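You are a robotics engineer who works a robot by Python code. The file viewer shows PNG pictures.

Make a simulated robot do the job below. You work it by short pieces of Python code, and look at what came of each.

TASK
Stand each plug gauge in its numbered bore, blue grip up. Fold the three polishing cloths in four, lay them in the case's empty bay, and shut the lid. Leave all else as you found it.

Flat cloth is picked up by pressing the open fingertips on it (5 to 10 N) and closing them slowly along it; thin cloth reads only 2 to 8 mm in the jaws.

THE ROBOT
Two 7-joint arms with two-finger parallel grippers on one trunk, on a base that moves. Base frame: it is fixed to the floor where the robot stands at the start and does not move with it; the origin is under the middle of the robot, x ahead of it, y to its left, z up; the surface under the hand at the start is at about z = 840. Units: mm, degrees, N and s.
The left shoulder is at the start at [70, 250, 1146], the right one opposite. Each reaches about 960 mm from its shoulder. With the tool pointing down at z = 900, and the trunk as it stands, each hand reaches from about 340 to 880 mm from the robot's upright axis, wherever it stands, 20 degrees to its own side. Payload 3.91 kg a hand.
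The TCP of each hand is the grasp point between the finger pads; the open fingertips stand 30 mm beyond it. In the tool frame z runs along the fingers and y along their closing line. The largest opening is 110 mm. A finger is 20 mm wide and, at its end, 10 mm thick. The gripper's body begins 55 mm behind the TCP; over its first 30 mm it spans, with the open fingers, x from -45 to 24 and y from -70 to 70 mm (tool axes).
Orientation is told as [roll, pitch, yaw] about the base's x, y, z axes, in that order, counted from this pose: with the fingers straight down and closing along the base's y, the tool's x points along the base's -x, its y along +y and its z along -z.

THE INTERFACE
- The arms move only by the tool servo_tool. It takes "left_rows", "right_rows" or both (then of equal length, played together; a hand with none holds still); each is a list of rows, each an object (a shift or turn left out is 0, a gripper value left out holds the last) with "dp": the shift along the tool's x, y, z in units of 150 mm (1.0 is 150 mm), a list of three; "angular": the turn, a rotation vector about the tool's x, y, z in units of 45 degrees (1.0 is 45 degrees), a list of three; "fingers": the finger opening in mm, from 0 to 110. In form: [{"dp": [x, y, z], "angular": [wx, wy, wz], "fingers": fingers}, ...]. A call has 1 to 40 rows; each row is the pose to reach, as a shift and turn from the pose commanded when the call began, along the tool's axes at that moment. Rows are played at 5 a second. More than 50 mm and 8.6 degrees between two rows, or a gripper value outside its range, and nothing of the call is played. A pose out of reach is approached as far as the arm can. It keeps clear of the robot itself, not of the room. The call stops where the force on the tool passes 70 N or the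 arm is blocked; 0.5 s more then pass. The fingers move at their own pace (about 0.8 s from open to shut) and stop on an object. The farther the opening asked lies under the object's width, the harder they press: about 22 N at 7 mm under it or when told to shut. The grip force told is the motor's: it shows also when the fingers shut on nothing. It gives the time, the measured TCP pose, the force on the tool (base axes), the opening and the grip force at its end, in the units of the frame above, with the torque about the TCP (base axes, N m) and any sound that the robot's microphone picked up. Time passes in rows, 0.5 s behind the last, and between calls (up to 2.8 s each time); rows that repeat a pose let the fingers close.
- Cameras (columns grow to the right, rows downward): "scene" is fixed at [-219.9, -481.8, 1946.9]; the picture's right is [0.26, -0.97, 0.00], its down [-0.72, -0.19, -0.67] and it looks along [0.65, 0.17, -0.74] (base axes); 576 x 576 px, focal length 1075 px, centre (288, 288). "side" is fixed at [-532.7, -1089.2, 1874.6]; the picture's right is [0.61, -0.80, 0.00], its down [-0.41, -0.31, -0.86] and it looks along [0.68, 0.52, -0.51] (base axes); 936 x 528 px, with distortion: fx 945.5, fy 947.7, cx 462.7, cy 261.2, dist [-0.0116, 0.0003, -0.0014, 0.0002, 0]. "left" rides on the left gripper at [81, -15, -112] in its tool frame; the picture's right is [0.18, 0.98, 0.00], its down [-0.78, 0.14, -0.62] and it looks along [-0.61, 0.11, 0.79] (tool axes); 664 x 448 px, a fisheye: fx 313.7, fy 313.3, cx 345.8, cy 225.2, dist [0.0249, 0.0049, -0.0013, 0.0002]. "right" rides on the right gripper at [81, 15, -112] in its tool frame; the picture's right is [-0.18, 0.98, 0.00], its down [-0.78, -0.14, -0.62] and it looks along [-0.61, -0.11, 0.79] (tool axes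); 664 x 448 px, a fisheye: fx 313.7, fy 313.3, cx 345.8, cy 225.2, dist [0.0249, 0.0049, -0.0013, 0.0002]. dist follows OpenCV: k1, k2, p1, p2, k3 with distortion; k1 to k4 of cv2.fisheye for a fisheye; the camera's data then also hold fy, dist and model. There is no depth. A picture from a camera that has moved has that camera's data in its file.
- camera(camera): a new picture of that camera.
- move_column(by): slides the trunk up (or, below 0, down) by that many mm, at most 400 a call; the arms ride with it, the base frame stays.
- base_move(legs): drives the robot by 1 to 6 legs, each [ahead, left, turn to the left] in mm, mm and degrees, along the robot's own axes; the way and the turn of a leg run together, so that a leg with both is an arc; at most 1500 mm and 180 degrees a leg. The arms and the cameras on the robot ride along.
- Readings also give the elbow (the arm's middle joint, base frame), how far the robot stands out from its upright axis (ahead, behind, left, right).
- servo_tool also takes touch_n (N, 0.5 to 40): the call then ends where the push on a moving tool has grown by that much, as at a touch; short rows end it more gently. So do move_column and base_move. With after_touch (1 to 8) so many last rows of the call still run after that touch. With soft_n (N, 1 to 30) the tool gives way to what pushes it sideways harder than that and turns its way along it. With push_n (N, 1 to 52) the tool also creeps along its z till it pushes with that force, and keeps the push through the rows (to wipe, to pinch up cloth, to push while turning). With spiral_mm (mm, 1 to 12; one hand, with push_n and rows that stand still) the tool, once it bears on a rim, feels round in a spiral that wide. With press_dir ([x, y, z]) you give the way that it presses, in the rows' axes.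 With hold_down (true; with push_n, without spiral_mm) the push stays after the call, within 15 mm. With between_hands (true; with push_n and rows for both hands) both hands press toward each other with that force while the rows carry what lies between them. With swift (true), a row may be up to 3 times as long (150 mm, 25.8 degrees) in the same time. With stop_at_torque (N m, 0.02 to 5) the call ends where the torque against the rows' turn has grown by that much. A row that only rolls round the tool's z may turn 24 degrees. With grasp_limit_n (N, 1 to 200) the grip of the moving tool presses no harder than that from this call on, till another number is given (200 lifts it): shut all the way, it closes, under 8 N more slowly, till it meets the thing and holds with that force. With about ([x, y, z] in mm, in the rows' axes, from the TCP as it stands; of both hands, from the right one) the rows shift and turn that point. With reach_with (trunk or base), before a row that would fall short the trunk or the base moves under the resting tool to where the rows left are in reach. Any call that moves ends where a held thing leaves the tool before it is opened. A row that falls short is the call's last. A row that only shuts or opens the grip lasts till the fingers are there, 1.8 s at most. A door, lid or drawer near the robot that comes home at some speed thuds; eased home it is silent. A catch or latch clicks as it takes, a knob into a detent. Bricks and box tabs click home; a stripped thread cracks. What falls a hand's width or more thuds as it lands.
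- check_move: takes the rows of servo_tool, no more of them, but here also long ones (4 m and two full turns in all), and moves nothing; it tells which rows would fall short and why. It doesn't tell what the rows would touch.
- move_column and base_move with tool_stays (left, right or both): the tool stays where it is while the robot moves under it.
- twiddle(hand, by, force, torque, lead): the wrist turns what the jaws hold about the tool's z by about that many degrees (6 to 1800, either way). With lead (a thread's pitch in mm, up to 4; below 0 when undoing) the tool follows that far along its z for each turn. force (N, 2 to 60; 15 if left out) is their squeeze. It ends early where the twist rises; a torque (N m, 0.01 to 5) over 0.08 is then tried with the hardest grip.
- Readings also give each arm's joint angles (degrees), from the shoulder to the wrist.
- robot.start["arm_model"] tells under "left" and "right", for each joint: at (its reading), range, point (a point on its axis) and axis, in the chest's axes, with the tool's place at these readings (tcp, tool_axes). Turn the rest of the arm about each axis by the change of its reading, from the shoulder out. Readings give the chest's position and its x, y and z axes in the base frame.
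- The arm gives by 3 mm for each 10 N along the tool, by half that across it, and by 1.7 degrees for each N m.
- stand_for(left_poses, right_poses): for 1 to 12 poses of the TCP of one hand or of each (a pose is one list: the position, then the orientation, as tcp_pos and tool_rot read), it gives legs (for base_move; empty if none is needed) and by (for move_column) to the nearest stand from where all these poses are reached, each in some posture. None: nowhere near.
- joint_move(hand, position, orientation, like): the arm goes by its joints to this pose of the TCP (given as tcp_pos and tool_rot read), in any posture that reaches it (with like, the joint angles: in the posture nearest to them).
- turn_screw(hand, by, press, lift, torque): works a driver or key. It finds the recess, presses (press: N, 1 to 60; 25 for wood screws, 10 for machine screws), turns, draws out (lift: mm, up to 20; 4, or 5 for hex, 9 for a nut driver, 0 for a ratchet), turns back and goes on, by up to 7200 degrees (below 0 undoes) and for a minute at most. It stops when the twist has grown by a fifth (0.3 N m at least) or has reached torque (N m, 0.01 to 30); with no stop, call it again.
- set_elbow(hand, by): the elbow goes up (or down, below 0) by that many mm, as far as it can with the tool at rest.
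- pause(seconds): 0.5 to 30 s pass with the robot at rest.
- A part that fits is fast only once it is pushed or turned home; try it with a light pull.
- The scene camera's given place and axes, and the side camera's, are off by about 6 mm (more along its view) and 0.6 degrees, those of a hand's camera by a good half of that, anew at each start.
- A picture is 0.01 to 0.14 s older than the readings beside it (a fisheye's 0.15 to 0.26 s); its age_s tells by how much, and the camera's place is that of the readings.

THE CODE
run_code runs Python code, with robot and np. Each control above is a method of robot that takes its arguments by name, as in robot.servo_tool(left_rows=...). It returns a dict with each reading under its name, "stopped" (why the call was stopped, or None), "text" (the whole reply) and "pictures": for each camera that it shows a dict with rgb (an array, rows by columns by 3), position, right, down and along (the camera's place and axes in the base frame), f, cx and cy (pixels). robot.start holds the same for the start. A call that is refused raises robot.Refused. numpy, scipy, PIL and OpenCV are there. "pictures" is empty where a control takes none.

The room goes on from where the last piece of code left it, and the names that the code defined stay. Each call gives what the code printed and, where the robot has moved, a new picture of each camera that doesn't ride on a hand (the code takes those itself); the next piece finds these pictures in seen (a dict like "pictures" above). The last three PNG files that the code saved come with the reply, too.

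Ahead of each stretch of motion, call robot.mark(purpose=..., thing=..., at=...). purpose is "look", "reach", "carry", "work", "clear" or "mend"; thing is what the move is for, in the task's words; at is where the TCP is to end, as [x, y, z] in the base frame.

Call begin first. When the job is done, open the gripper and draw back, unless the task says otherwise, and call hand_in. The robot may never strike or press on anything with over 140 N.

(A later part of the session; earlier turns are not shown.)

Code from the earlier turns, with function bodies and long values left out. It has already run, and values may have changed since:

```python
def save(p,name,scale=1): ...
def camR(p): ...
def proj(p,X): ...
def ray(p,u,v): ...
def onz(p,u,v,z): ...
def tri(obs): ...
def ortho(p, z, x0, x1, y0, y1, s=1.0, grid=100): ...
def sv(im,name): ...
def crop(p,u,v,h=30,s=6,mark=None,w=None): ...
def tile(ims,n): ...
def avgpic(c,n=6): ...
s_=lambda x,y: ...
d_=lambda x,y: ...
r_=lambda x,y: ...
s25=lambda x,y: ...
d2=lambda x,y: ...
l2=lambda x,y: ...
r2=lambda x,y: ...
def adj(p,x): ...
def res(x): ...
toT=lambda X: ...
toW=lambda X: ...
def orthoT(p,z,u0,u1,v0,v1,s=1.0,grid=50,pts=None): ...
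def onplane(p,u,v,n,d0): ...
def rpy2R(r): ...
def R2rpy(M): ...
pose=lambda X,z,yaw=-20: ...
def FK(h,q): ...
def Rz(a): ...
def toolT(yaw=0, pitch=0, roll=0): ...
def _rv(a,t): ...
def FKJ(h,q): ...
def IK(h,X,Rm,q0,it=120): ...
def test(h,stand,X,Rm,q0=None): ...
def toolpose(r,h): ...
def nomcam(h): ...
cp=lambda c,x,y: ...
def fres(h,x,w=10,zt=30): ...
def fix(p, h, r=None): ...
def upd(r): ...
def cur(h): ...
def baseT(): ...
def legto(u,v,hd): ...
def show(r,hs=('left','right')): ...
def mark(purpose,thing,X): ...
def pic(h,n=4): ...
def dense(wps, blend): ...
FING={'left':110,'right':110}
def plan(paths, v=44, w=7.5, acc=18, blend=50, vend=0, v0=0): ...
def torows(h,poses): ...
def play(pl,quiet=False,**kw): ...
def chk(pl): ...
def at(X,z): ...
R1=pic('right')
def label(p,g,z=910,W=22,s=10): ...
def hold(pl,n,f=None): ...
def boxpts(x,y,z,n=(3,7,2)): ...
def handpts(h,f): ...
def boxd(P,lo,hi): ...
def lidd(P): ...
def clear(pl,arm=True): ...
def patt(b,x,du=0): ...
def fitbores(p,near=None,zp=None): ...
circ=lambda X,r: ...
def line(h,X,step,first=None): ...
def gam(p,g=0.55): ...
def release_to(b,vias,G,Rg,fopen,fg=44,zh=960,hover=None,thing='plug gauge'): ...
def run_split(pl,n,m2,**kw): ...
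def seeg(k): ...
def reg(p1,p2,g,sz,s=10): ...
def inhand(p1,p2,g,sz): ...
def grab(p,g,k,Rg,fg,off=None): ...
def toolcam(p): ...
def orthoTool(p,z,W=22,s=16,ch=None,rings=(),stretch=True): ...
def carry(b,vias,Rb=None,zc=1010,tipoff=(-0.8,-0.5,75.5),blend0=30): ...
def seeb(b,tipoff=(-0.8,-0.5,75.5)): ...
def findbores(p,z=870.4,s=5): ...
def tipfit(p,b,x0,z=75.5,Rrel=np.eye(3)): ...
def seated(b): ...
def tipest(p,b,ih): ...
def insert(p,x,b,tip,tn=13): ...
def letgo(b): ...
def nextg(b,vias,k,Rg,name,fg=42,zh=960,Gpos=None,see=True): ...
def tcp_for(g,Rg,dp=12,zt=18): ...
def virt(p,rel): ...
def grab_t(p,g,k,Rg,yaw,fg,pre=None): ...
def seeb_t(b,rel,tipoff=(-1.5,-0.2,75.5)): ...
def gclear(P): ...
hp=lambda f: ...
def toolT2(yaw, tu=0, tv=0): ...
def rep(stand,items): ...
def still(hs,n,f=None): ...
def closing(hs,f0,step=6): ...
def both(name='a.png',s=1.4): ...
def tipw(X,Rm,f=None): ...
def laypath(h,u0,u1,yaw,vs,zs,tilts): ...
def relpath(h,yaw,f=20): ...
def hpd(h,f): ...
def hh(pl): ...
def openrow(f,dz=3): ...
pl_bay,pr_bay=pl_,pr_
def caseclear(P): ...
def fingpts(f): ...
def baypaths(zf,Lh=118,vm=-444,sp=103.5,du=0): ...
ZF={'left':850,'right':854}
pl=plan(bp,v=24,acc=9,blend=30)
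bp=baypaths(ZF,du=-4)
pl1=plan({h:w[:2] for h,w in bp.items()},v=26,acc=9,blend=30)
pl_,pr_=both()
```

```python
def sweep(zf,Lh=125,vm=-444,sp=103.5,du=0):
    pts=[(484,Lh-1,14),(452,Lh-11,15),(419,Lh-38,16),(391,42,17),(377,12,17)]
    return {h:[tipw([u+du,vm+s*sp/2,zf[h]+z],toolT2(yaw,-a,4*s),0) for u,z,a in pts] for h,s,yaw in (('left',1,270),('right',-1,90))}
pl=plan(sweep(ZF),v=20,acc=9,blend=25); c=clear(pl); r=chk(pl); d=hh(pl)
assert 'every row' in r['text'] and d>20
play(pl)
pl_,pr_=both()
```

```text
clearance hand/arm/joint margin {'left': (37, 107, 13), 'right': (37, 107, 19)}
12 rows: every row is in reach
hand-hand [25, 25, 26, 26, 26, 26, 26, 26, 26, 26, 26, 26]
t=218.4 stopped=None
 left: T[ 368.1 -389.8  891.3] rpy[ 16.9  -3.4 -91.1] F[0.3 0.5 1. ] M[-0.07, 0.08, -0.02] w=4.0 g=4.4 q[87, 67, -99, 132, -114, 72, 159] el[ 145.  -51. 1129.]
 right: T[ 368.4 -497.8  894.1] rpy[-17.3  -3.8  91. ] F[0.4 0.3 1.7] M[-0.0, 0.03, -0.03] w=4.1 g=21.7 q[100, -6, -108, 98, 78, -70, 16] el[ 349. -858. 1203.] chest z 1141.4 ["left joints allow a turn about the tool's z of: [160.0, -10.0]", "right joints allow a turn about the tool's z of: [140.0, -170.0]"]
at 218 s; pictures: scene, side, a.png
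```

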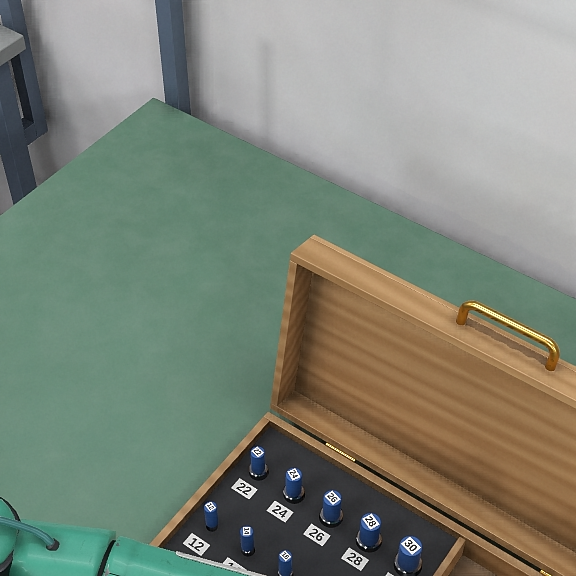

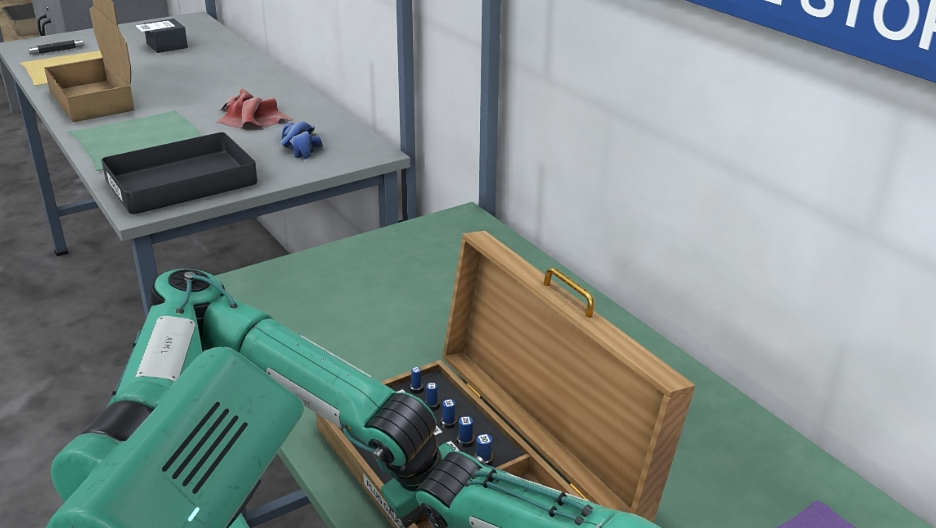

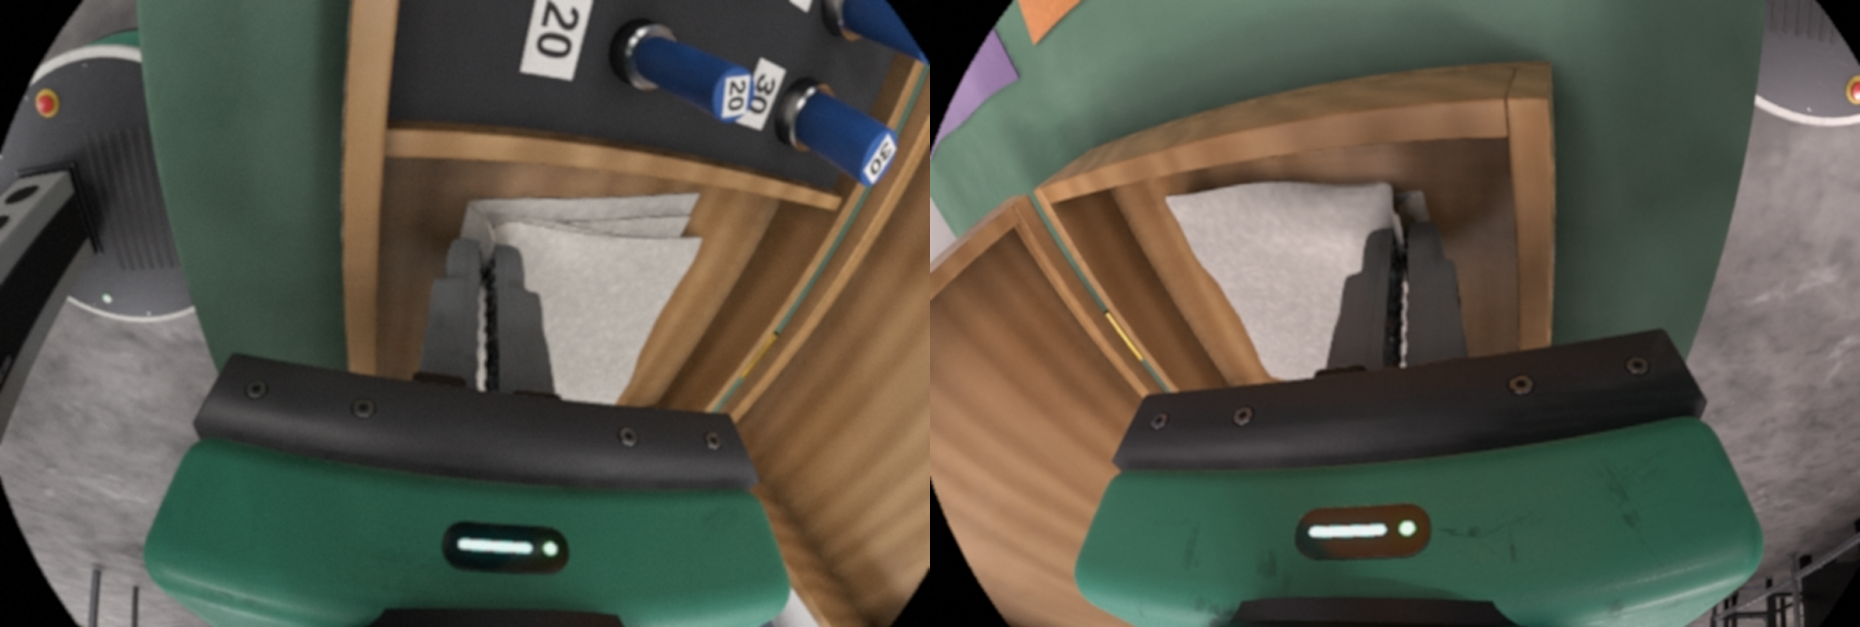

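```python
def bayrelease(thing,f=16):
    mark('clear',thing,cur('left')[0]+[0,0,65])
    FING['left']=FING['right']=f; P={}
    for h,s,yaw in (('left',1,270),('right',-1,90)):
        t,Rm=cur(h); tip=t+30*Rm[:,2]
        P[h]=[tipw(tip+[-4,0,16],toolT2(yaw,-15,4*s),f),tipw(tip+[-9,2*s,36],toolT2(yaw,-10,4*s),f),tipw(tip+[-4,6*s,68],toolT2(yaw,-4,4*s),f)]
    pl=plan(P,v=22,acc=12,blend=12)
    for h in pl: pl[h]=[(cur(h)[0]+[0,0,2],cur(h)[1],f)]+pl[h]
    print([[round(caseclear(fingpts(f)@Rm.T+X+[6,0,0])) for X,Rm,F in ps] for ps in pl.values()])
    r=chk(pl); assert 'every row' in r['text']
    return play(pl)
bayrelease('white polishing cloth')
pl_,pr_=both()
sv(tile([orthoT(q,z,320,570,-560,-320,3,20) for q,z in ((pl_,854),(pr_,857))],2),'b.png')
sv(tile([orthoT(q,843,250,930,-950,-570,1.6,20) for q in (R1,pr_bay,pl_bay)],3),'c.png')
```

```text
[[9, 9, 17, 25, 42, 48], [10, 10, 18, 28, 44, 51]]
6 rows: every row is in reach
t=220.1 stopped=None
 left: T[ 369.9 -383.4  960.4] rpy[  4.1  -4.3 -90.3] F[0.2 0.4 0.3] M[-0.06, 0.01, -0.01] w=16.0 g=0.0 q[94, 66, -94, 126, -90, 84, 151] el[ 155.  -58. 1156.]
 right: T[ 371.2 -503.7  962.9] rpy[-4.  -4.  90.7] F[-0.1 -0.3  0.1] M[0.04, -0.01, -0.03] w=16.0 g=0.0 q[101, -2, -100, 94, 96, -76, 3] el[ 348. -884. 1218.] chest z 1142.8 ["left joints allow a turn about the tool's z of: [170.0, -20.0]", "right joints allow a turn about the tool's z of: [160.0, -170.0]"]
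at 220 s; pictures: scene, side, a.png, b.png, c.png
```

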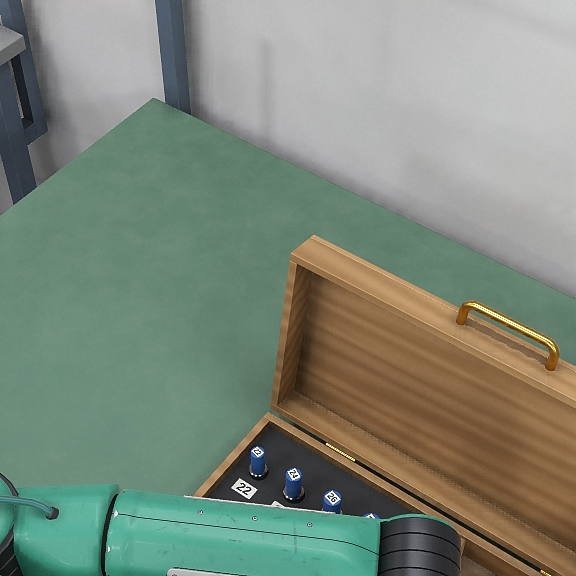

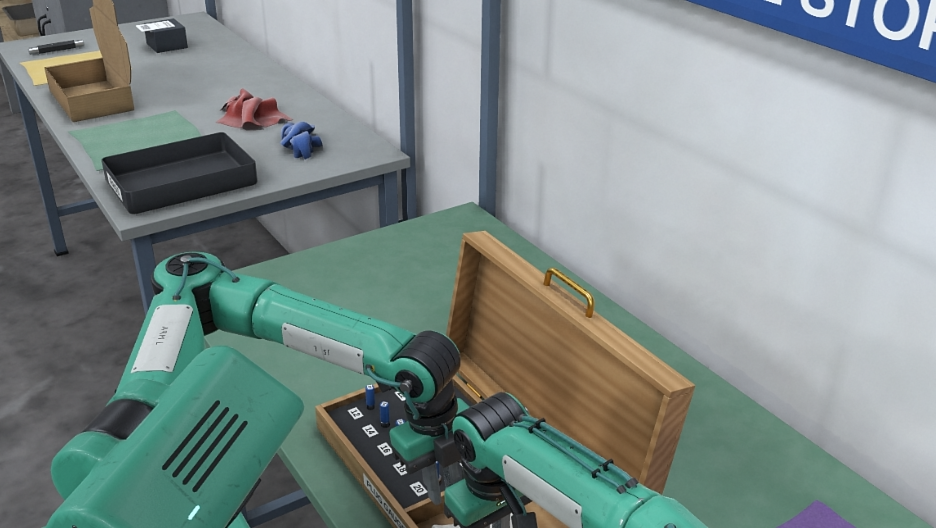

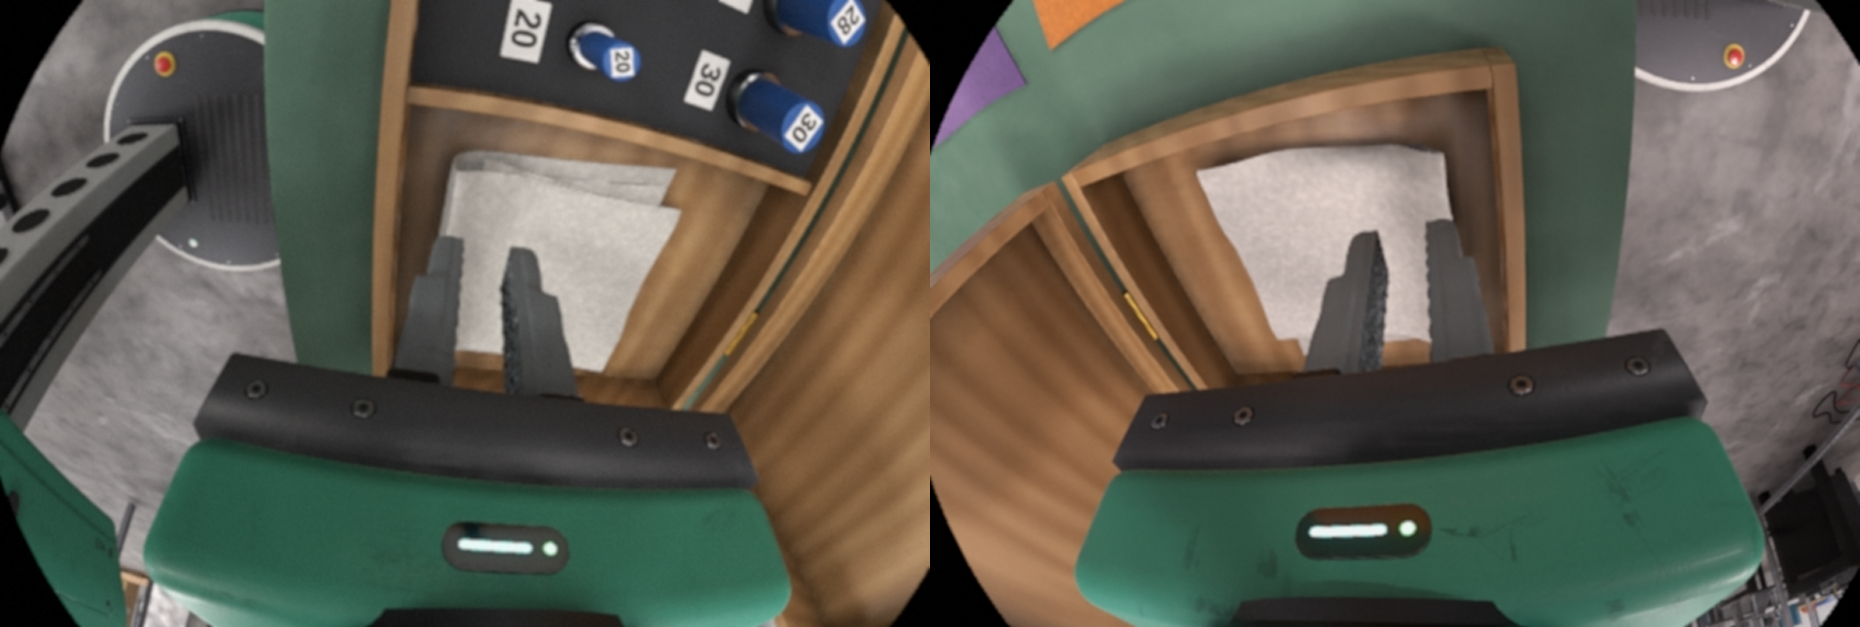

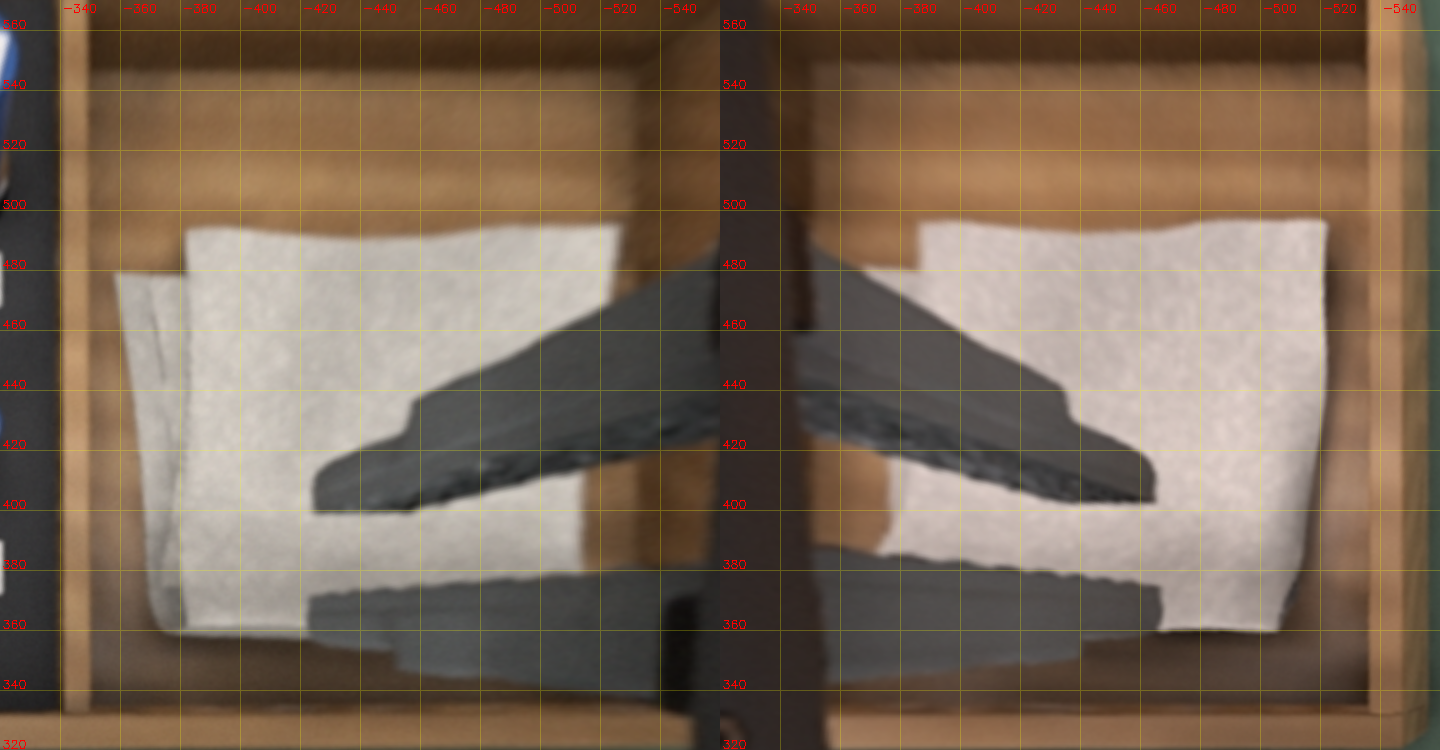

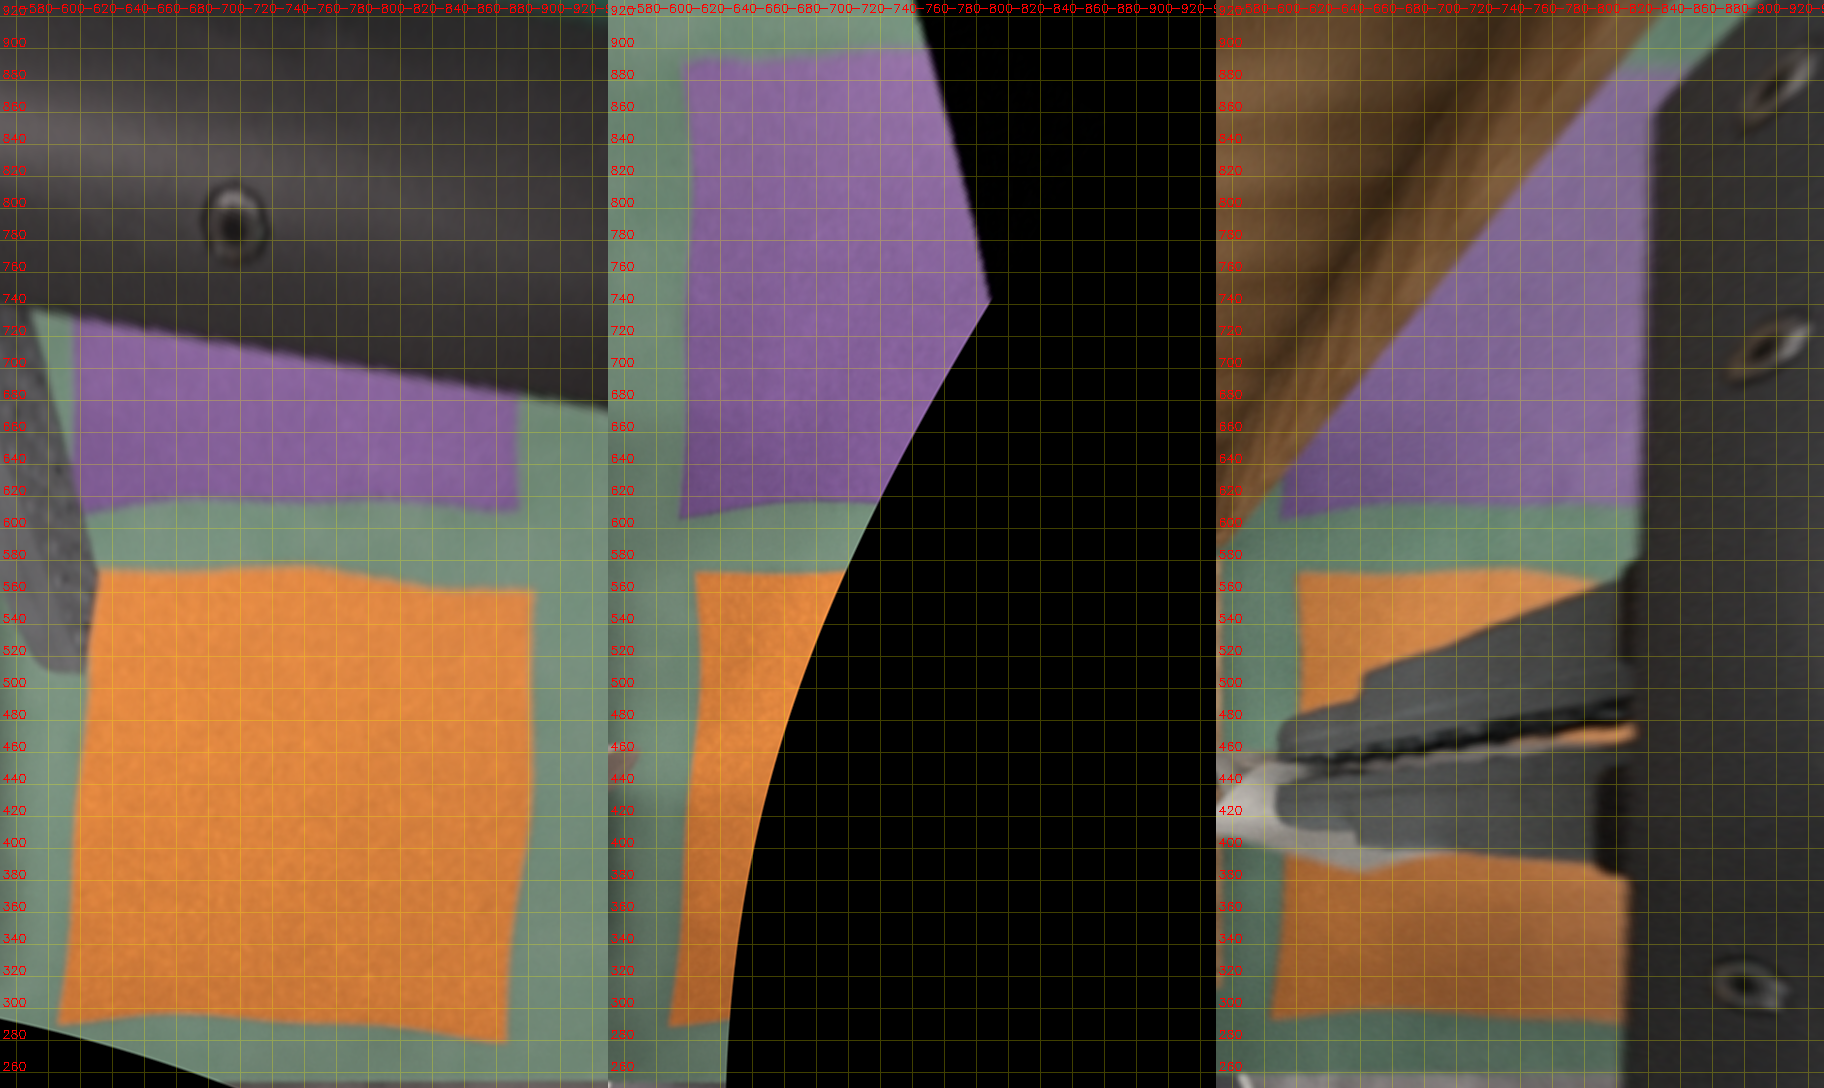

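```python
pl=plan({'left':[tipw([420,-470,945],toolT2(250,0,2),40),tipw([490,-640,935],toolT2(210),50),tipw([548,-760,900],toolT2(178),50),tipw([553,-764,866],toolT2(176.5),50)],
         'right':[tipw([345,-610,945],toolT2(68,0,-2),40),tipw([310,-745,930],toolT2(25),50),tipw([313,-749,900],toolT2(-2),50),tipw([314,-749,868],toolT2(-3.5),50)]},blend=[60,60,25])
r=chk(pl); d=hh(pl); c=clear(pl)
assert d>20 and 'every row' in r['text'] and c['left'][0]>20 and c['left'][1]>15
mark('reach','orange polishing cloth',[553,-764,872]); play(pl)
pl_,pr_=both()
sv(tile([orthoT(q,z,250,620,-940,-570,2.2,20) for q,z in ((pl_,841),(pr_,844))],2),'b.png')
```

```text
17 rows: every row is in reach
hand-hand [40, 45, 53, 62, 69, 76, 81, 88, 93, 98, 105, 113, 121, 132, 141, 146, 147]
clearance hand/arm/joint margin {'left': (27, 92, 20), 'right': (152, 199, 18)}
t=224.7 stopped=None
 left: T[ 553.9 -763.8  895.9] rpy[ -0.3   0.  176.5] F[-0.1  0.2  0.5] M[-0.04, -0.01, 0.01] w=50.8 g=0.1 q[88, -1, -95, 61, -90, 85, 60] el[ 364. -444. 1124.]
 right: T[ 312.9 -749.7  898.7] rpy[-0.1 -0.3 -3.8] F[-0.3 -0.1  0.1] M[0.02, -0.02, -0.02] w=51.1 g=0.0 q[103, 30, -113, 125, 90, -70, 96] el[  303. -1097.  1217.] chest z 1142.0 ["left joints allow a turn about the tool's z of: [230.0, -110.0]", "right joints allow a turn about the tool's z of: [70.0, -260.0]"]
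at 225 s; pictures: scene, side, a.png, b.png
```

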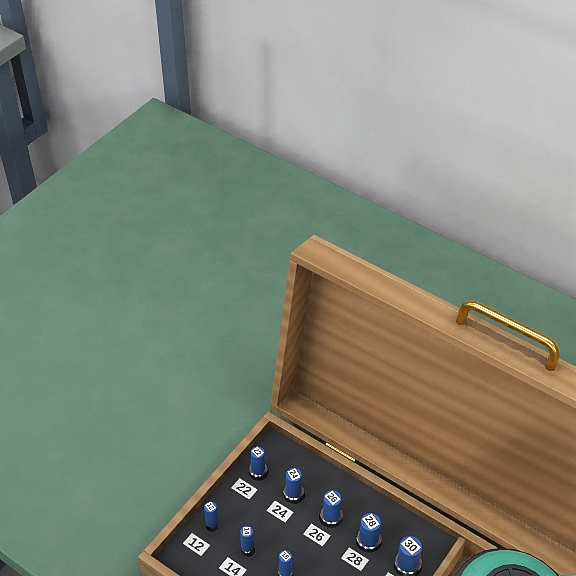

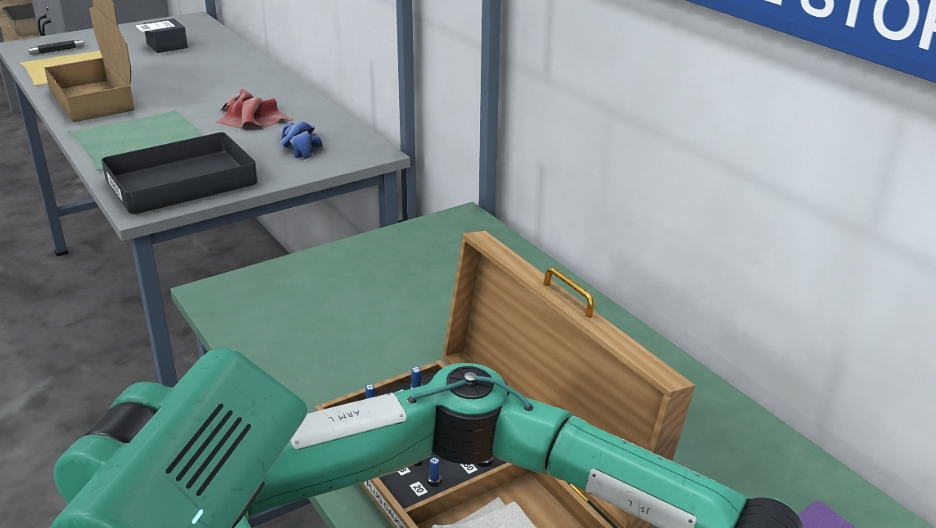

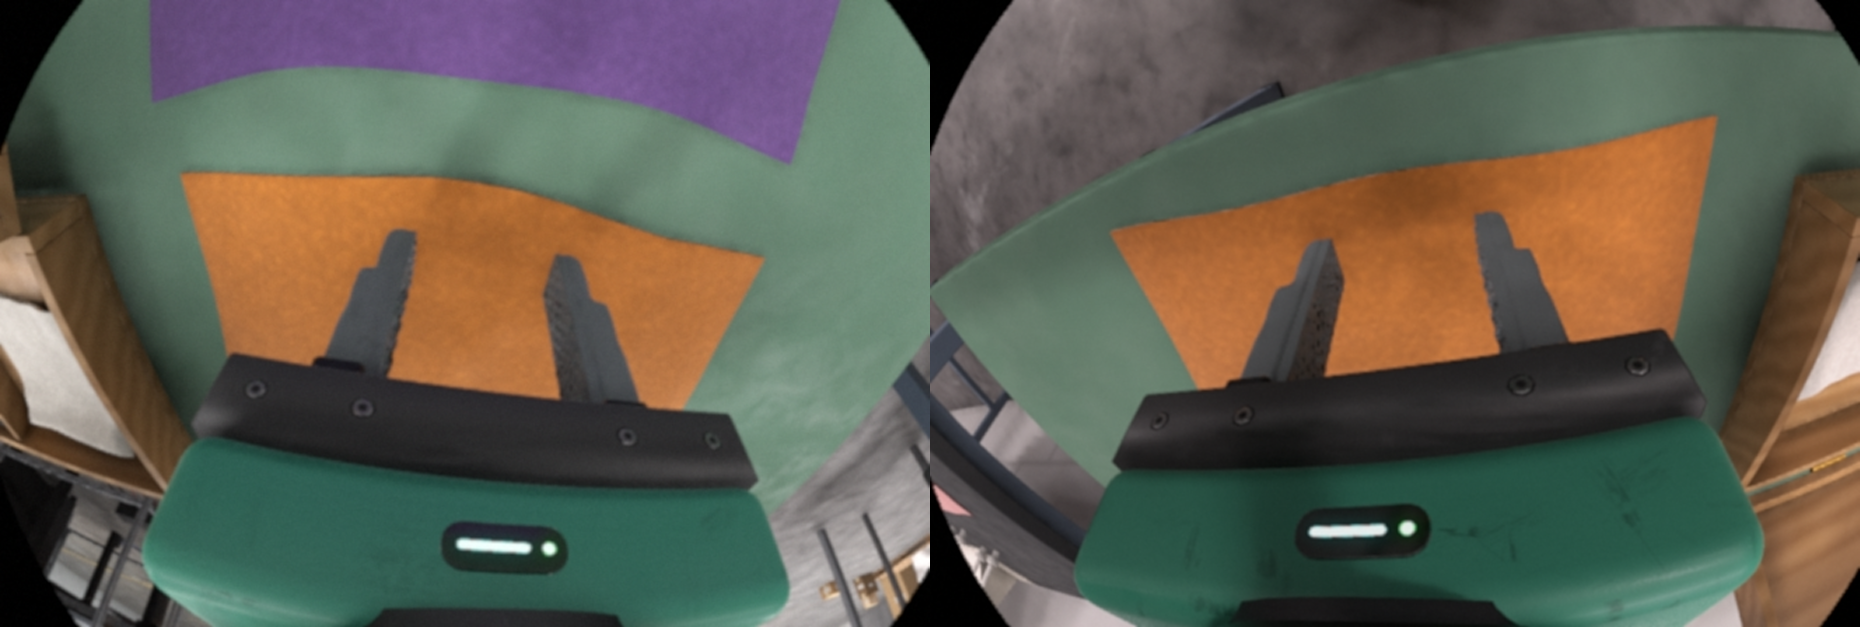

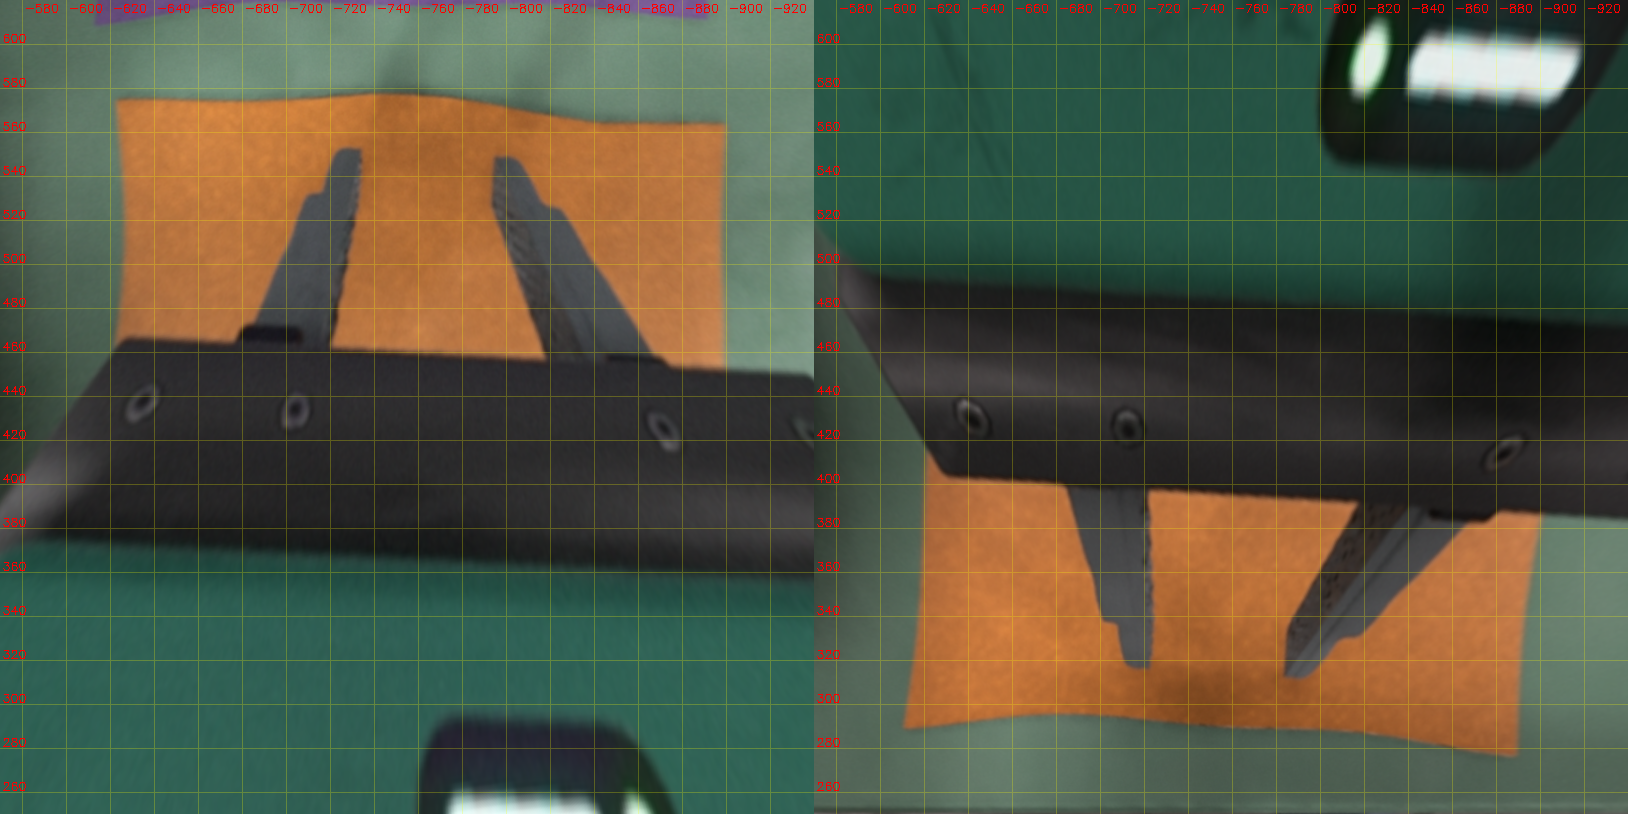

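```python
def pinch(thing,pts,Rs,zs,pn=7,f0=50):
    pl=plan({h:[tipw([*pts[h],zs[h]],Rs[h],f0)] for h in ('left','right')},v=22)
    assert hh(pl)>20; play(pl,quiet=True)
    mark('work',thing,cur('left')[0]-[0,0,4])
    r=play(still(['left','right'],4),push_n=pn)
    assert min(r['left_wrist_force'][2],r['right_wrist_force'][2])>4.5
    fs=[f0-7,f0-14,f0-21,f0-28,f0-35,0,0]
    return play({h:[(*cur(h),float(f)) for f in fs] for h in ('left','right')},push_n=pn)
r=pinch('orange polishing cloth',{'left':(555,-761.5),'right':(313,-751.5)},{'left':toolT2(177.5),'right':toolT2(-2.5)},{'left':845,'right':848})
pl_,pr_=both()
```

```text
hand-hand [150, 150, 150]
t=227.0 stopped=None
 left: T[ 554.5 -761.5  872.1] rpy[  0.1  -0.1 177.3] F[-0.7  0.5  6.9] M[0.02, 0.01, 0.02] w=49.5 g=0.0 q[86, -1, -96, 60, -91, 83, 60] el[ 363. -445. 1110.]
 right: T[ 312.4 -750.9  875.7] rpy[ 0.   0.1 -2.6] F[-0.4  0.1  7.7] M[-0.06, 0.05, -0.03] w=50.0 g=0.0 q[101, 29, -114, 124, 87, -69, 95] el[  306. -1095.  1201.] chest z 1142.2 ["left joints allow a turn about the tool's z of: [230.0, -110.0]", "right joints allow a turn about the tool's z of: [80.0, -260.0]"]
t=234.4 stopped=None
 left: T[ 554.4 -761.4  872.1] rpy[  0.1   0.3 177.3] F[-0.5 -0.1  6.7] M[-0.06, -0.06, 0.0] w=4.3 g=3.3 q[86, -1, -96, 60, -91, 83, 60] el[ 364. -443. 1111.]
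 right: T[ 312.7 -751.3  875.7] rpy[ 0.1  0.2 -2.3] F[ 1.1 -0.6  7.2] M[-0.02, 0.0, -0.02] w=5.6 g=2.2 q[101, 29, -114, 124, 87, -69, 95] el[  306. -1097.  1201.] chest z 1142.2 ["left joints allow a turn about the tool's z of: [230.0, -110.0]", "right joints allow a turn about the tool's z of: [80.0, -260.0]"]
at 234 s; pictures: scene, side, a.png
```

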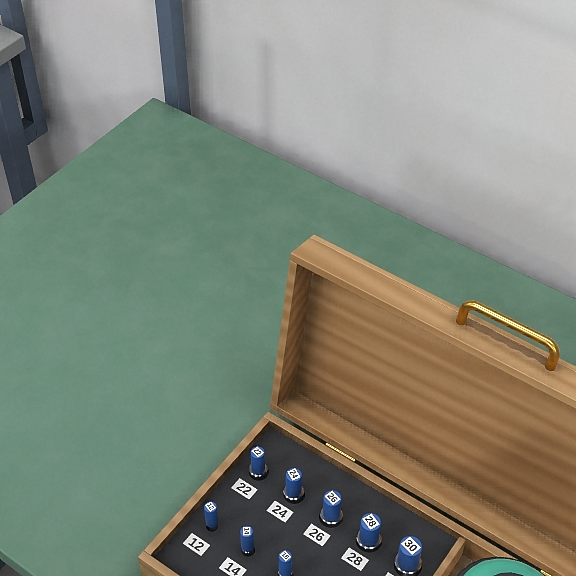

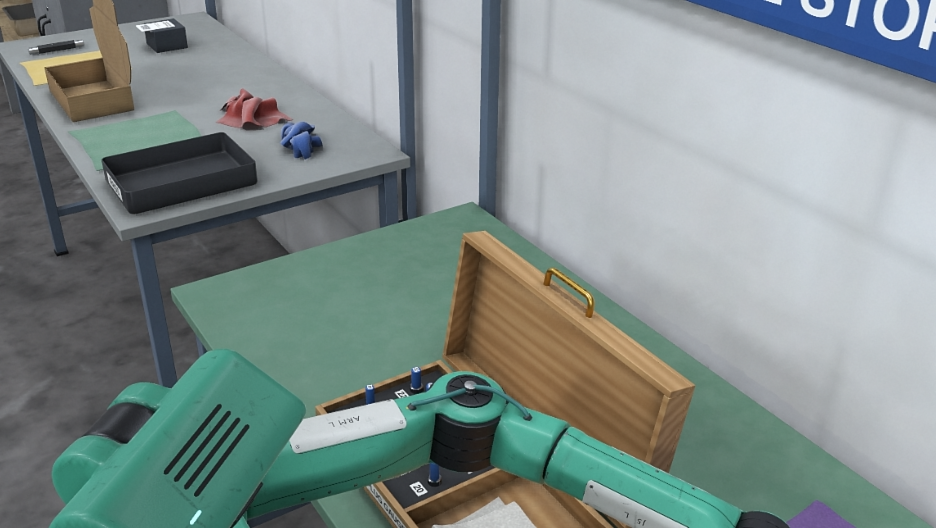

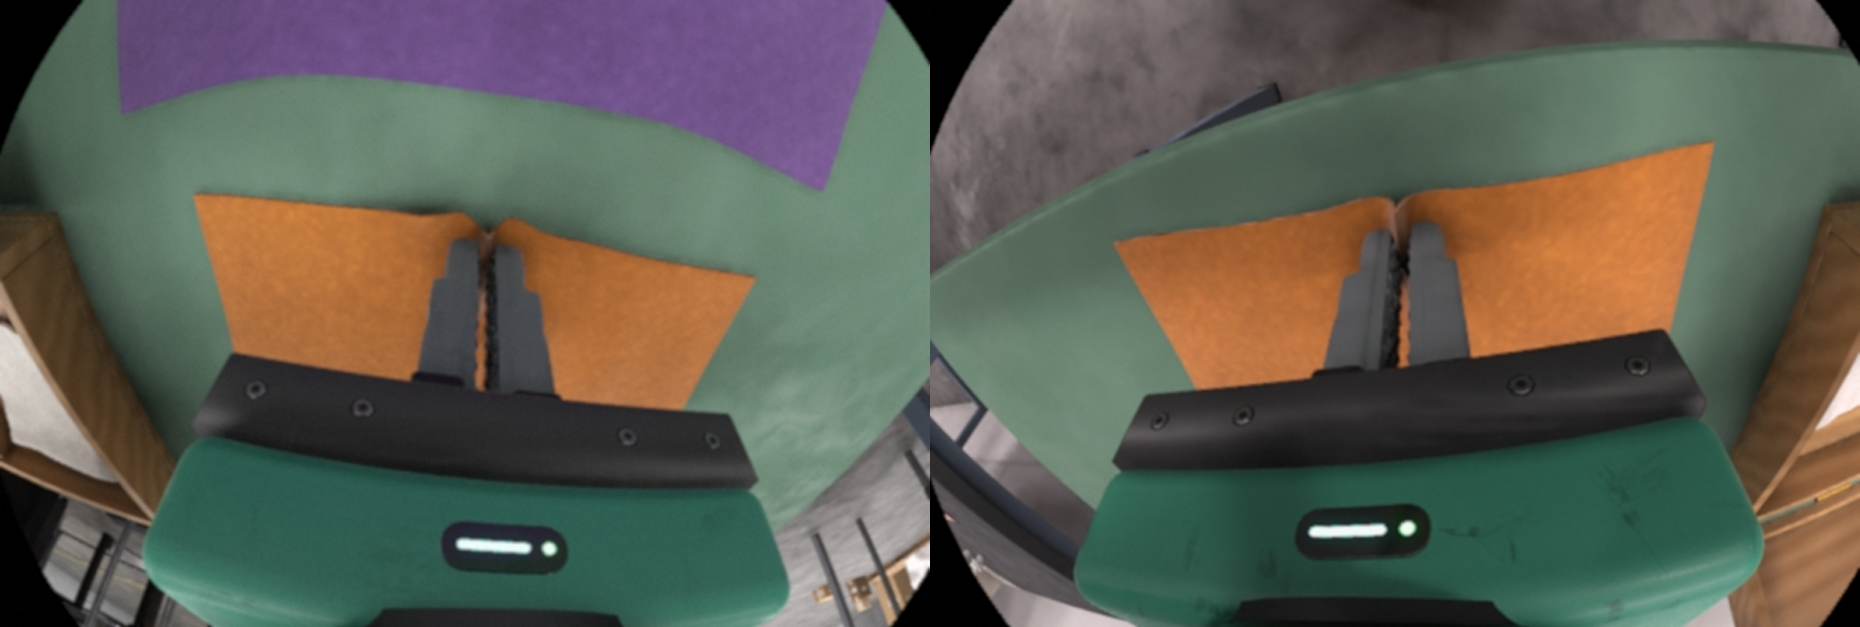

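```python
r=play(still(['left','right'],1,1.0),push_n=6)
```

```text
t=239.8 stopped=None
 left: T[ 554.5 -761.5  872.1] rpy[  0.    0.2 177.4] F[-1.5  0.9  6.8] M[-0.07, 0.02, 0.01] w=4.1 g=3.4 q[86, -1, -96, 60, -91, 83, 60] el[ 363. -444. 1111.]
 right: T[ 312.8 -751.3  875.8] rpy[ 0.1  0.2 -2.3] F[ 0.9 -0.2  3.5] M[0.03, -0.04, -0.01] w=2.3 g=22.4 q[100, 30, -114, 124, 87, -69, 95] el[  305. -1097.  1200.] chest z 1142.2 ["left joints allow a turn about the tool's z of: [230.0, -110.0]", "right joints allow a turn about the tool's z of: [80.0, -260.0]"]
at 240 s; pictures: scene, side
```

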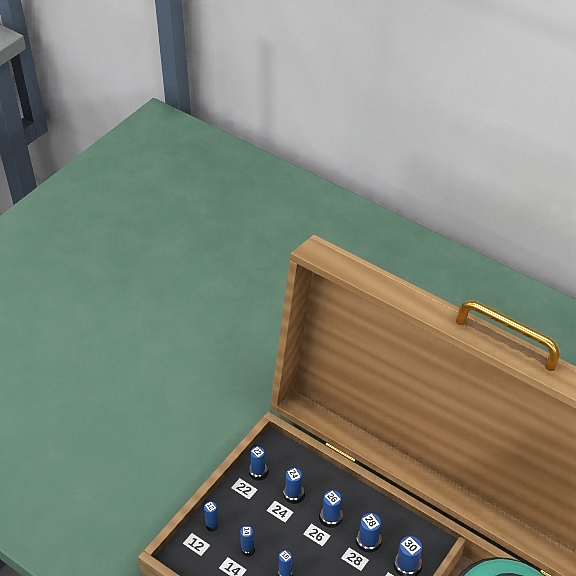

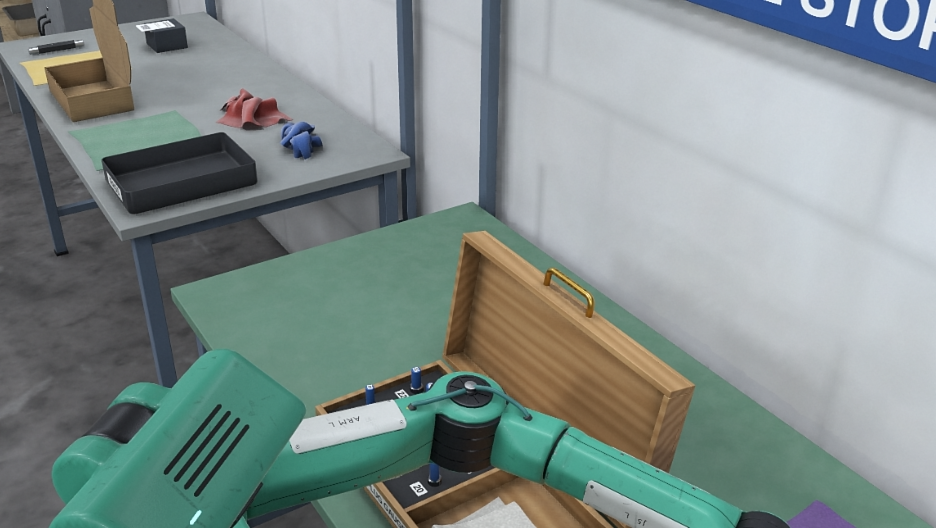

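```python
tl,Rl=cur('left'); tr,Rr=cur('right')
pl=plan({'left':[(tl+[0,-3,50],Rl)],'right':[(tr+[0,-3,50],Rr)]},v=18,acc=9)
r=play(pl)
pl_,pr_=both()
sv(tile([crop(gam(pl_,0.8),345,160,60,7),crop(gam(pr_,0.8),338,160,60,7)],2),'b.png')
```

```text
t=241.3 stopped=None
 left: T[ 554.3 -764.6  919.5] rpy[  0.    0.  177.4] F[0.  0.5 0.2] M[-0.09, 0.0, -0.01] w=2.5 g=22.0 q[89, -1, -94, 61, -89, 86, 60] el[ 364. -443. 1136.]
 right: T[ 313.1 -754.9  923.7] rpy[ 0.1  0.3 -2.3] F[-0.1 -0.1  0.1] M[0.02, -0.0, -0.02] w=2.3 g=22.3 q[105, 31, -110, 126, 93, -73, 93] el[  294. -1108.  1225.] chest z 1142.0 ["left joints allow a turn about the tool's z of: [230.0, -110.0]", "right joints allow a turn about the tool's z of: [80.0, -260.0]"]
at 241 s; pictures: scene, side, a.png, b.png
```

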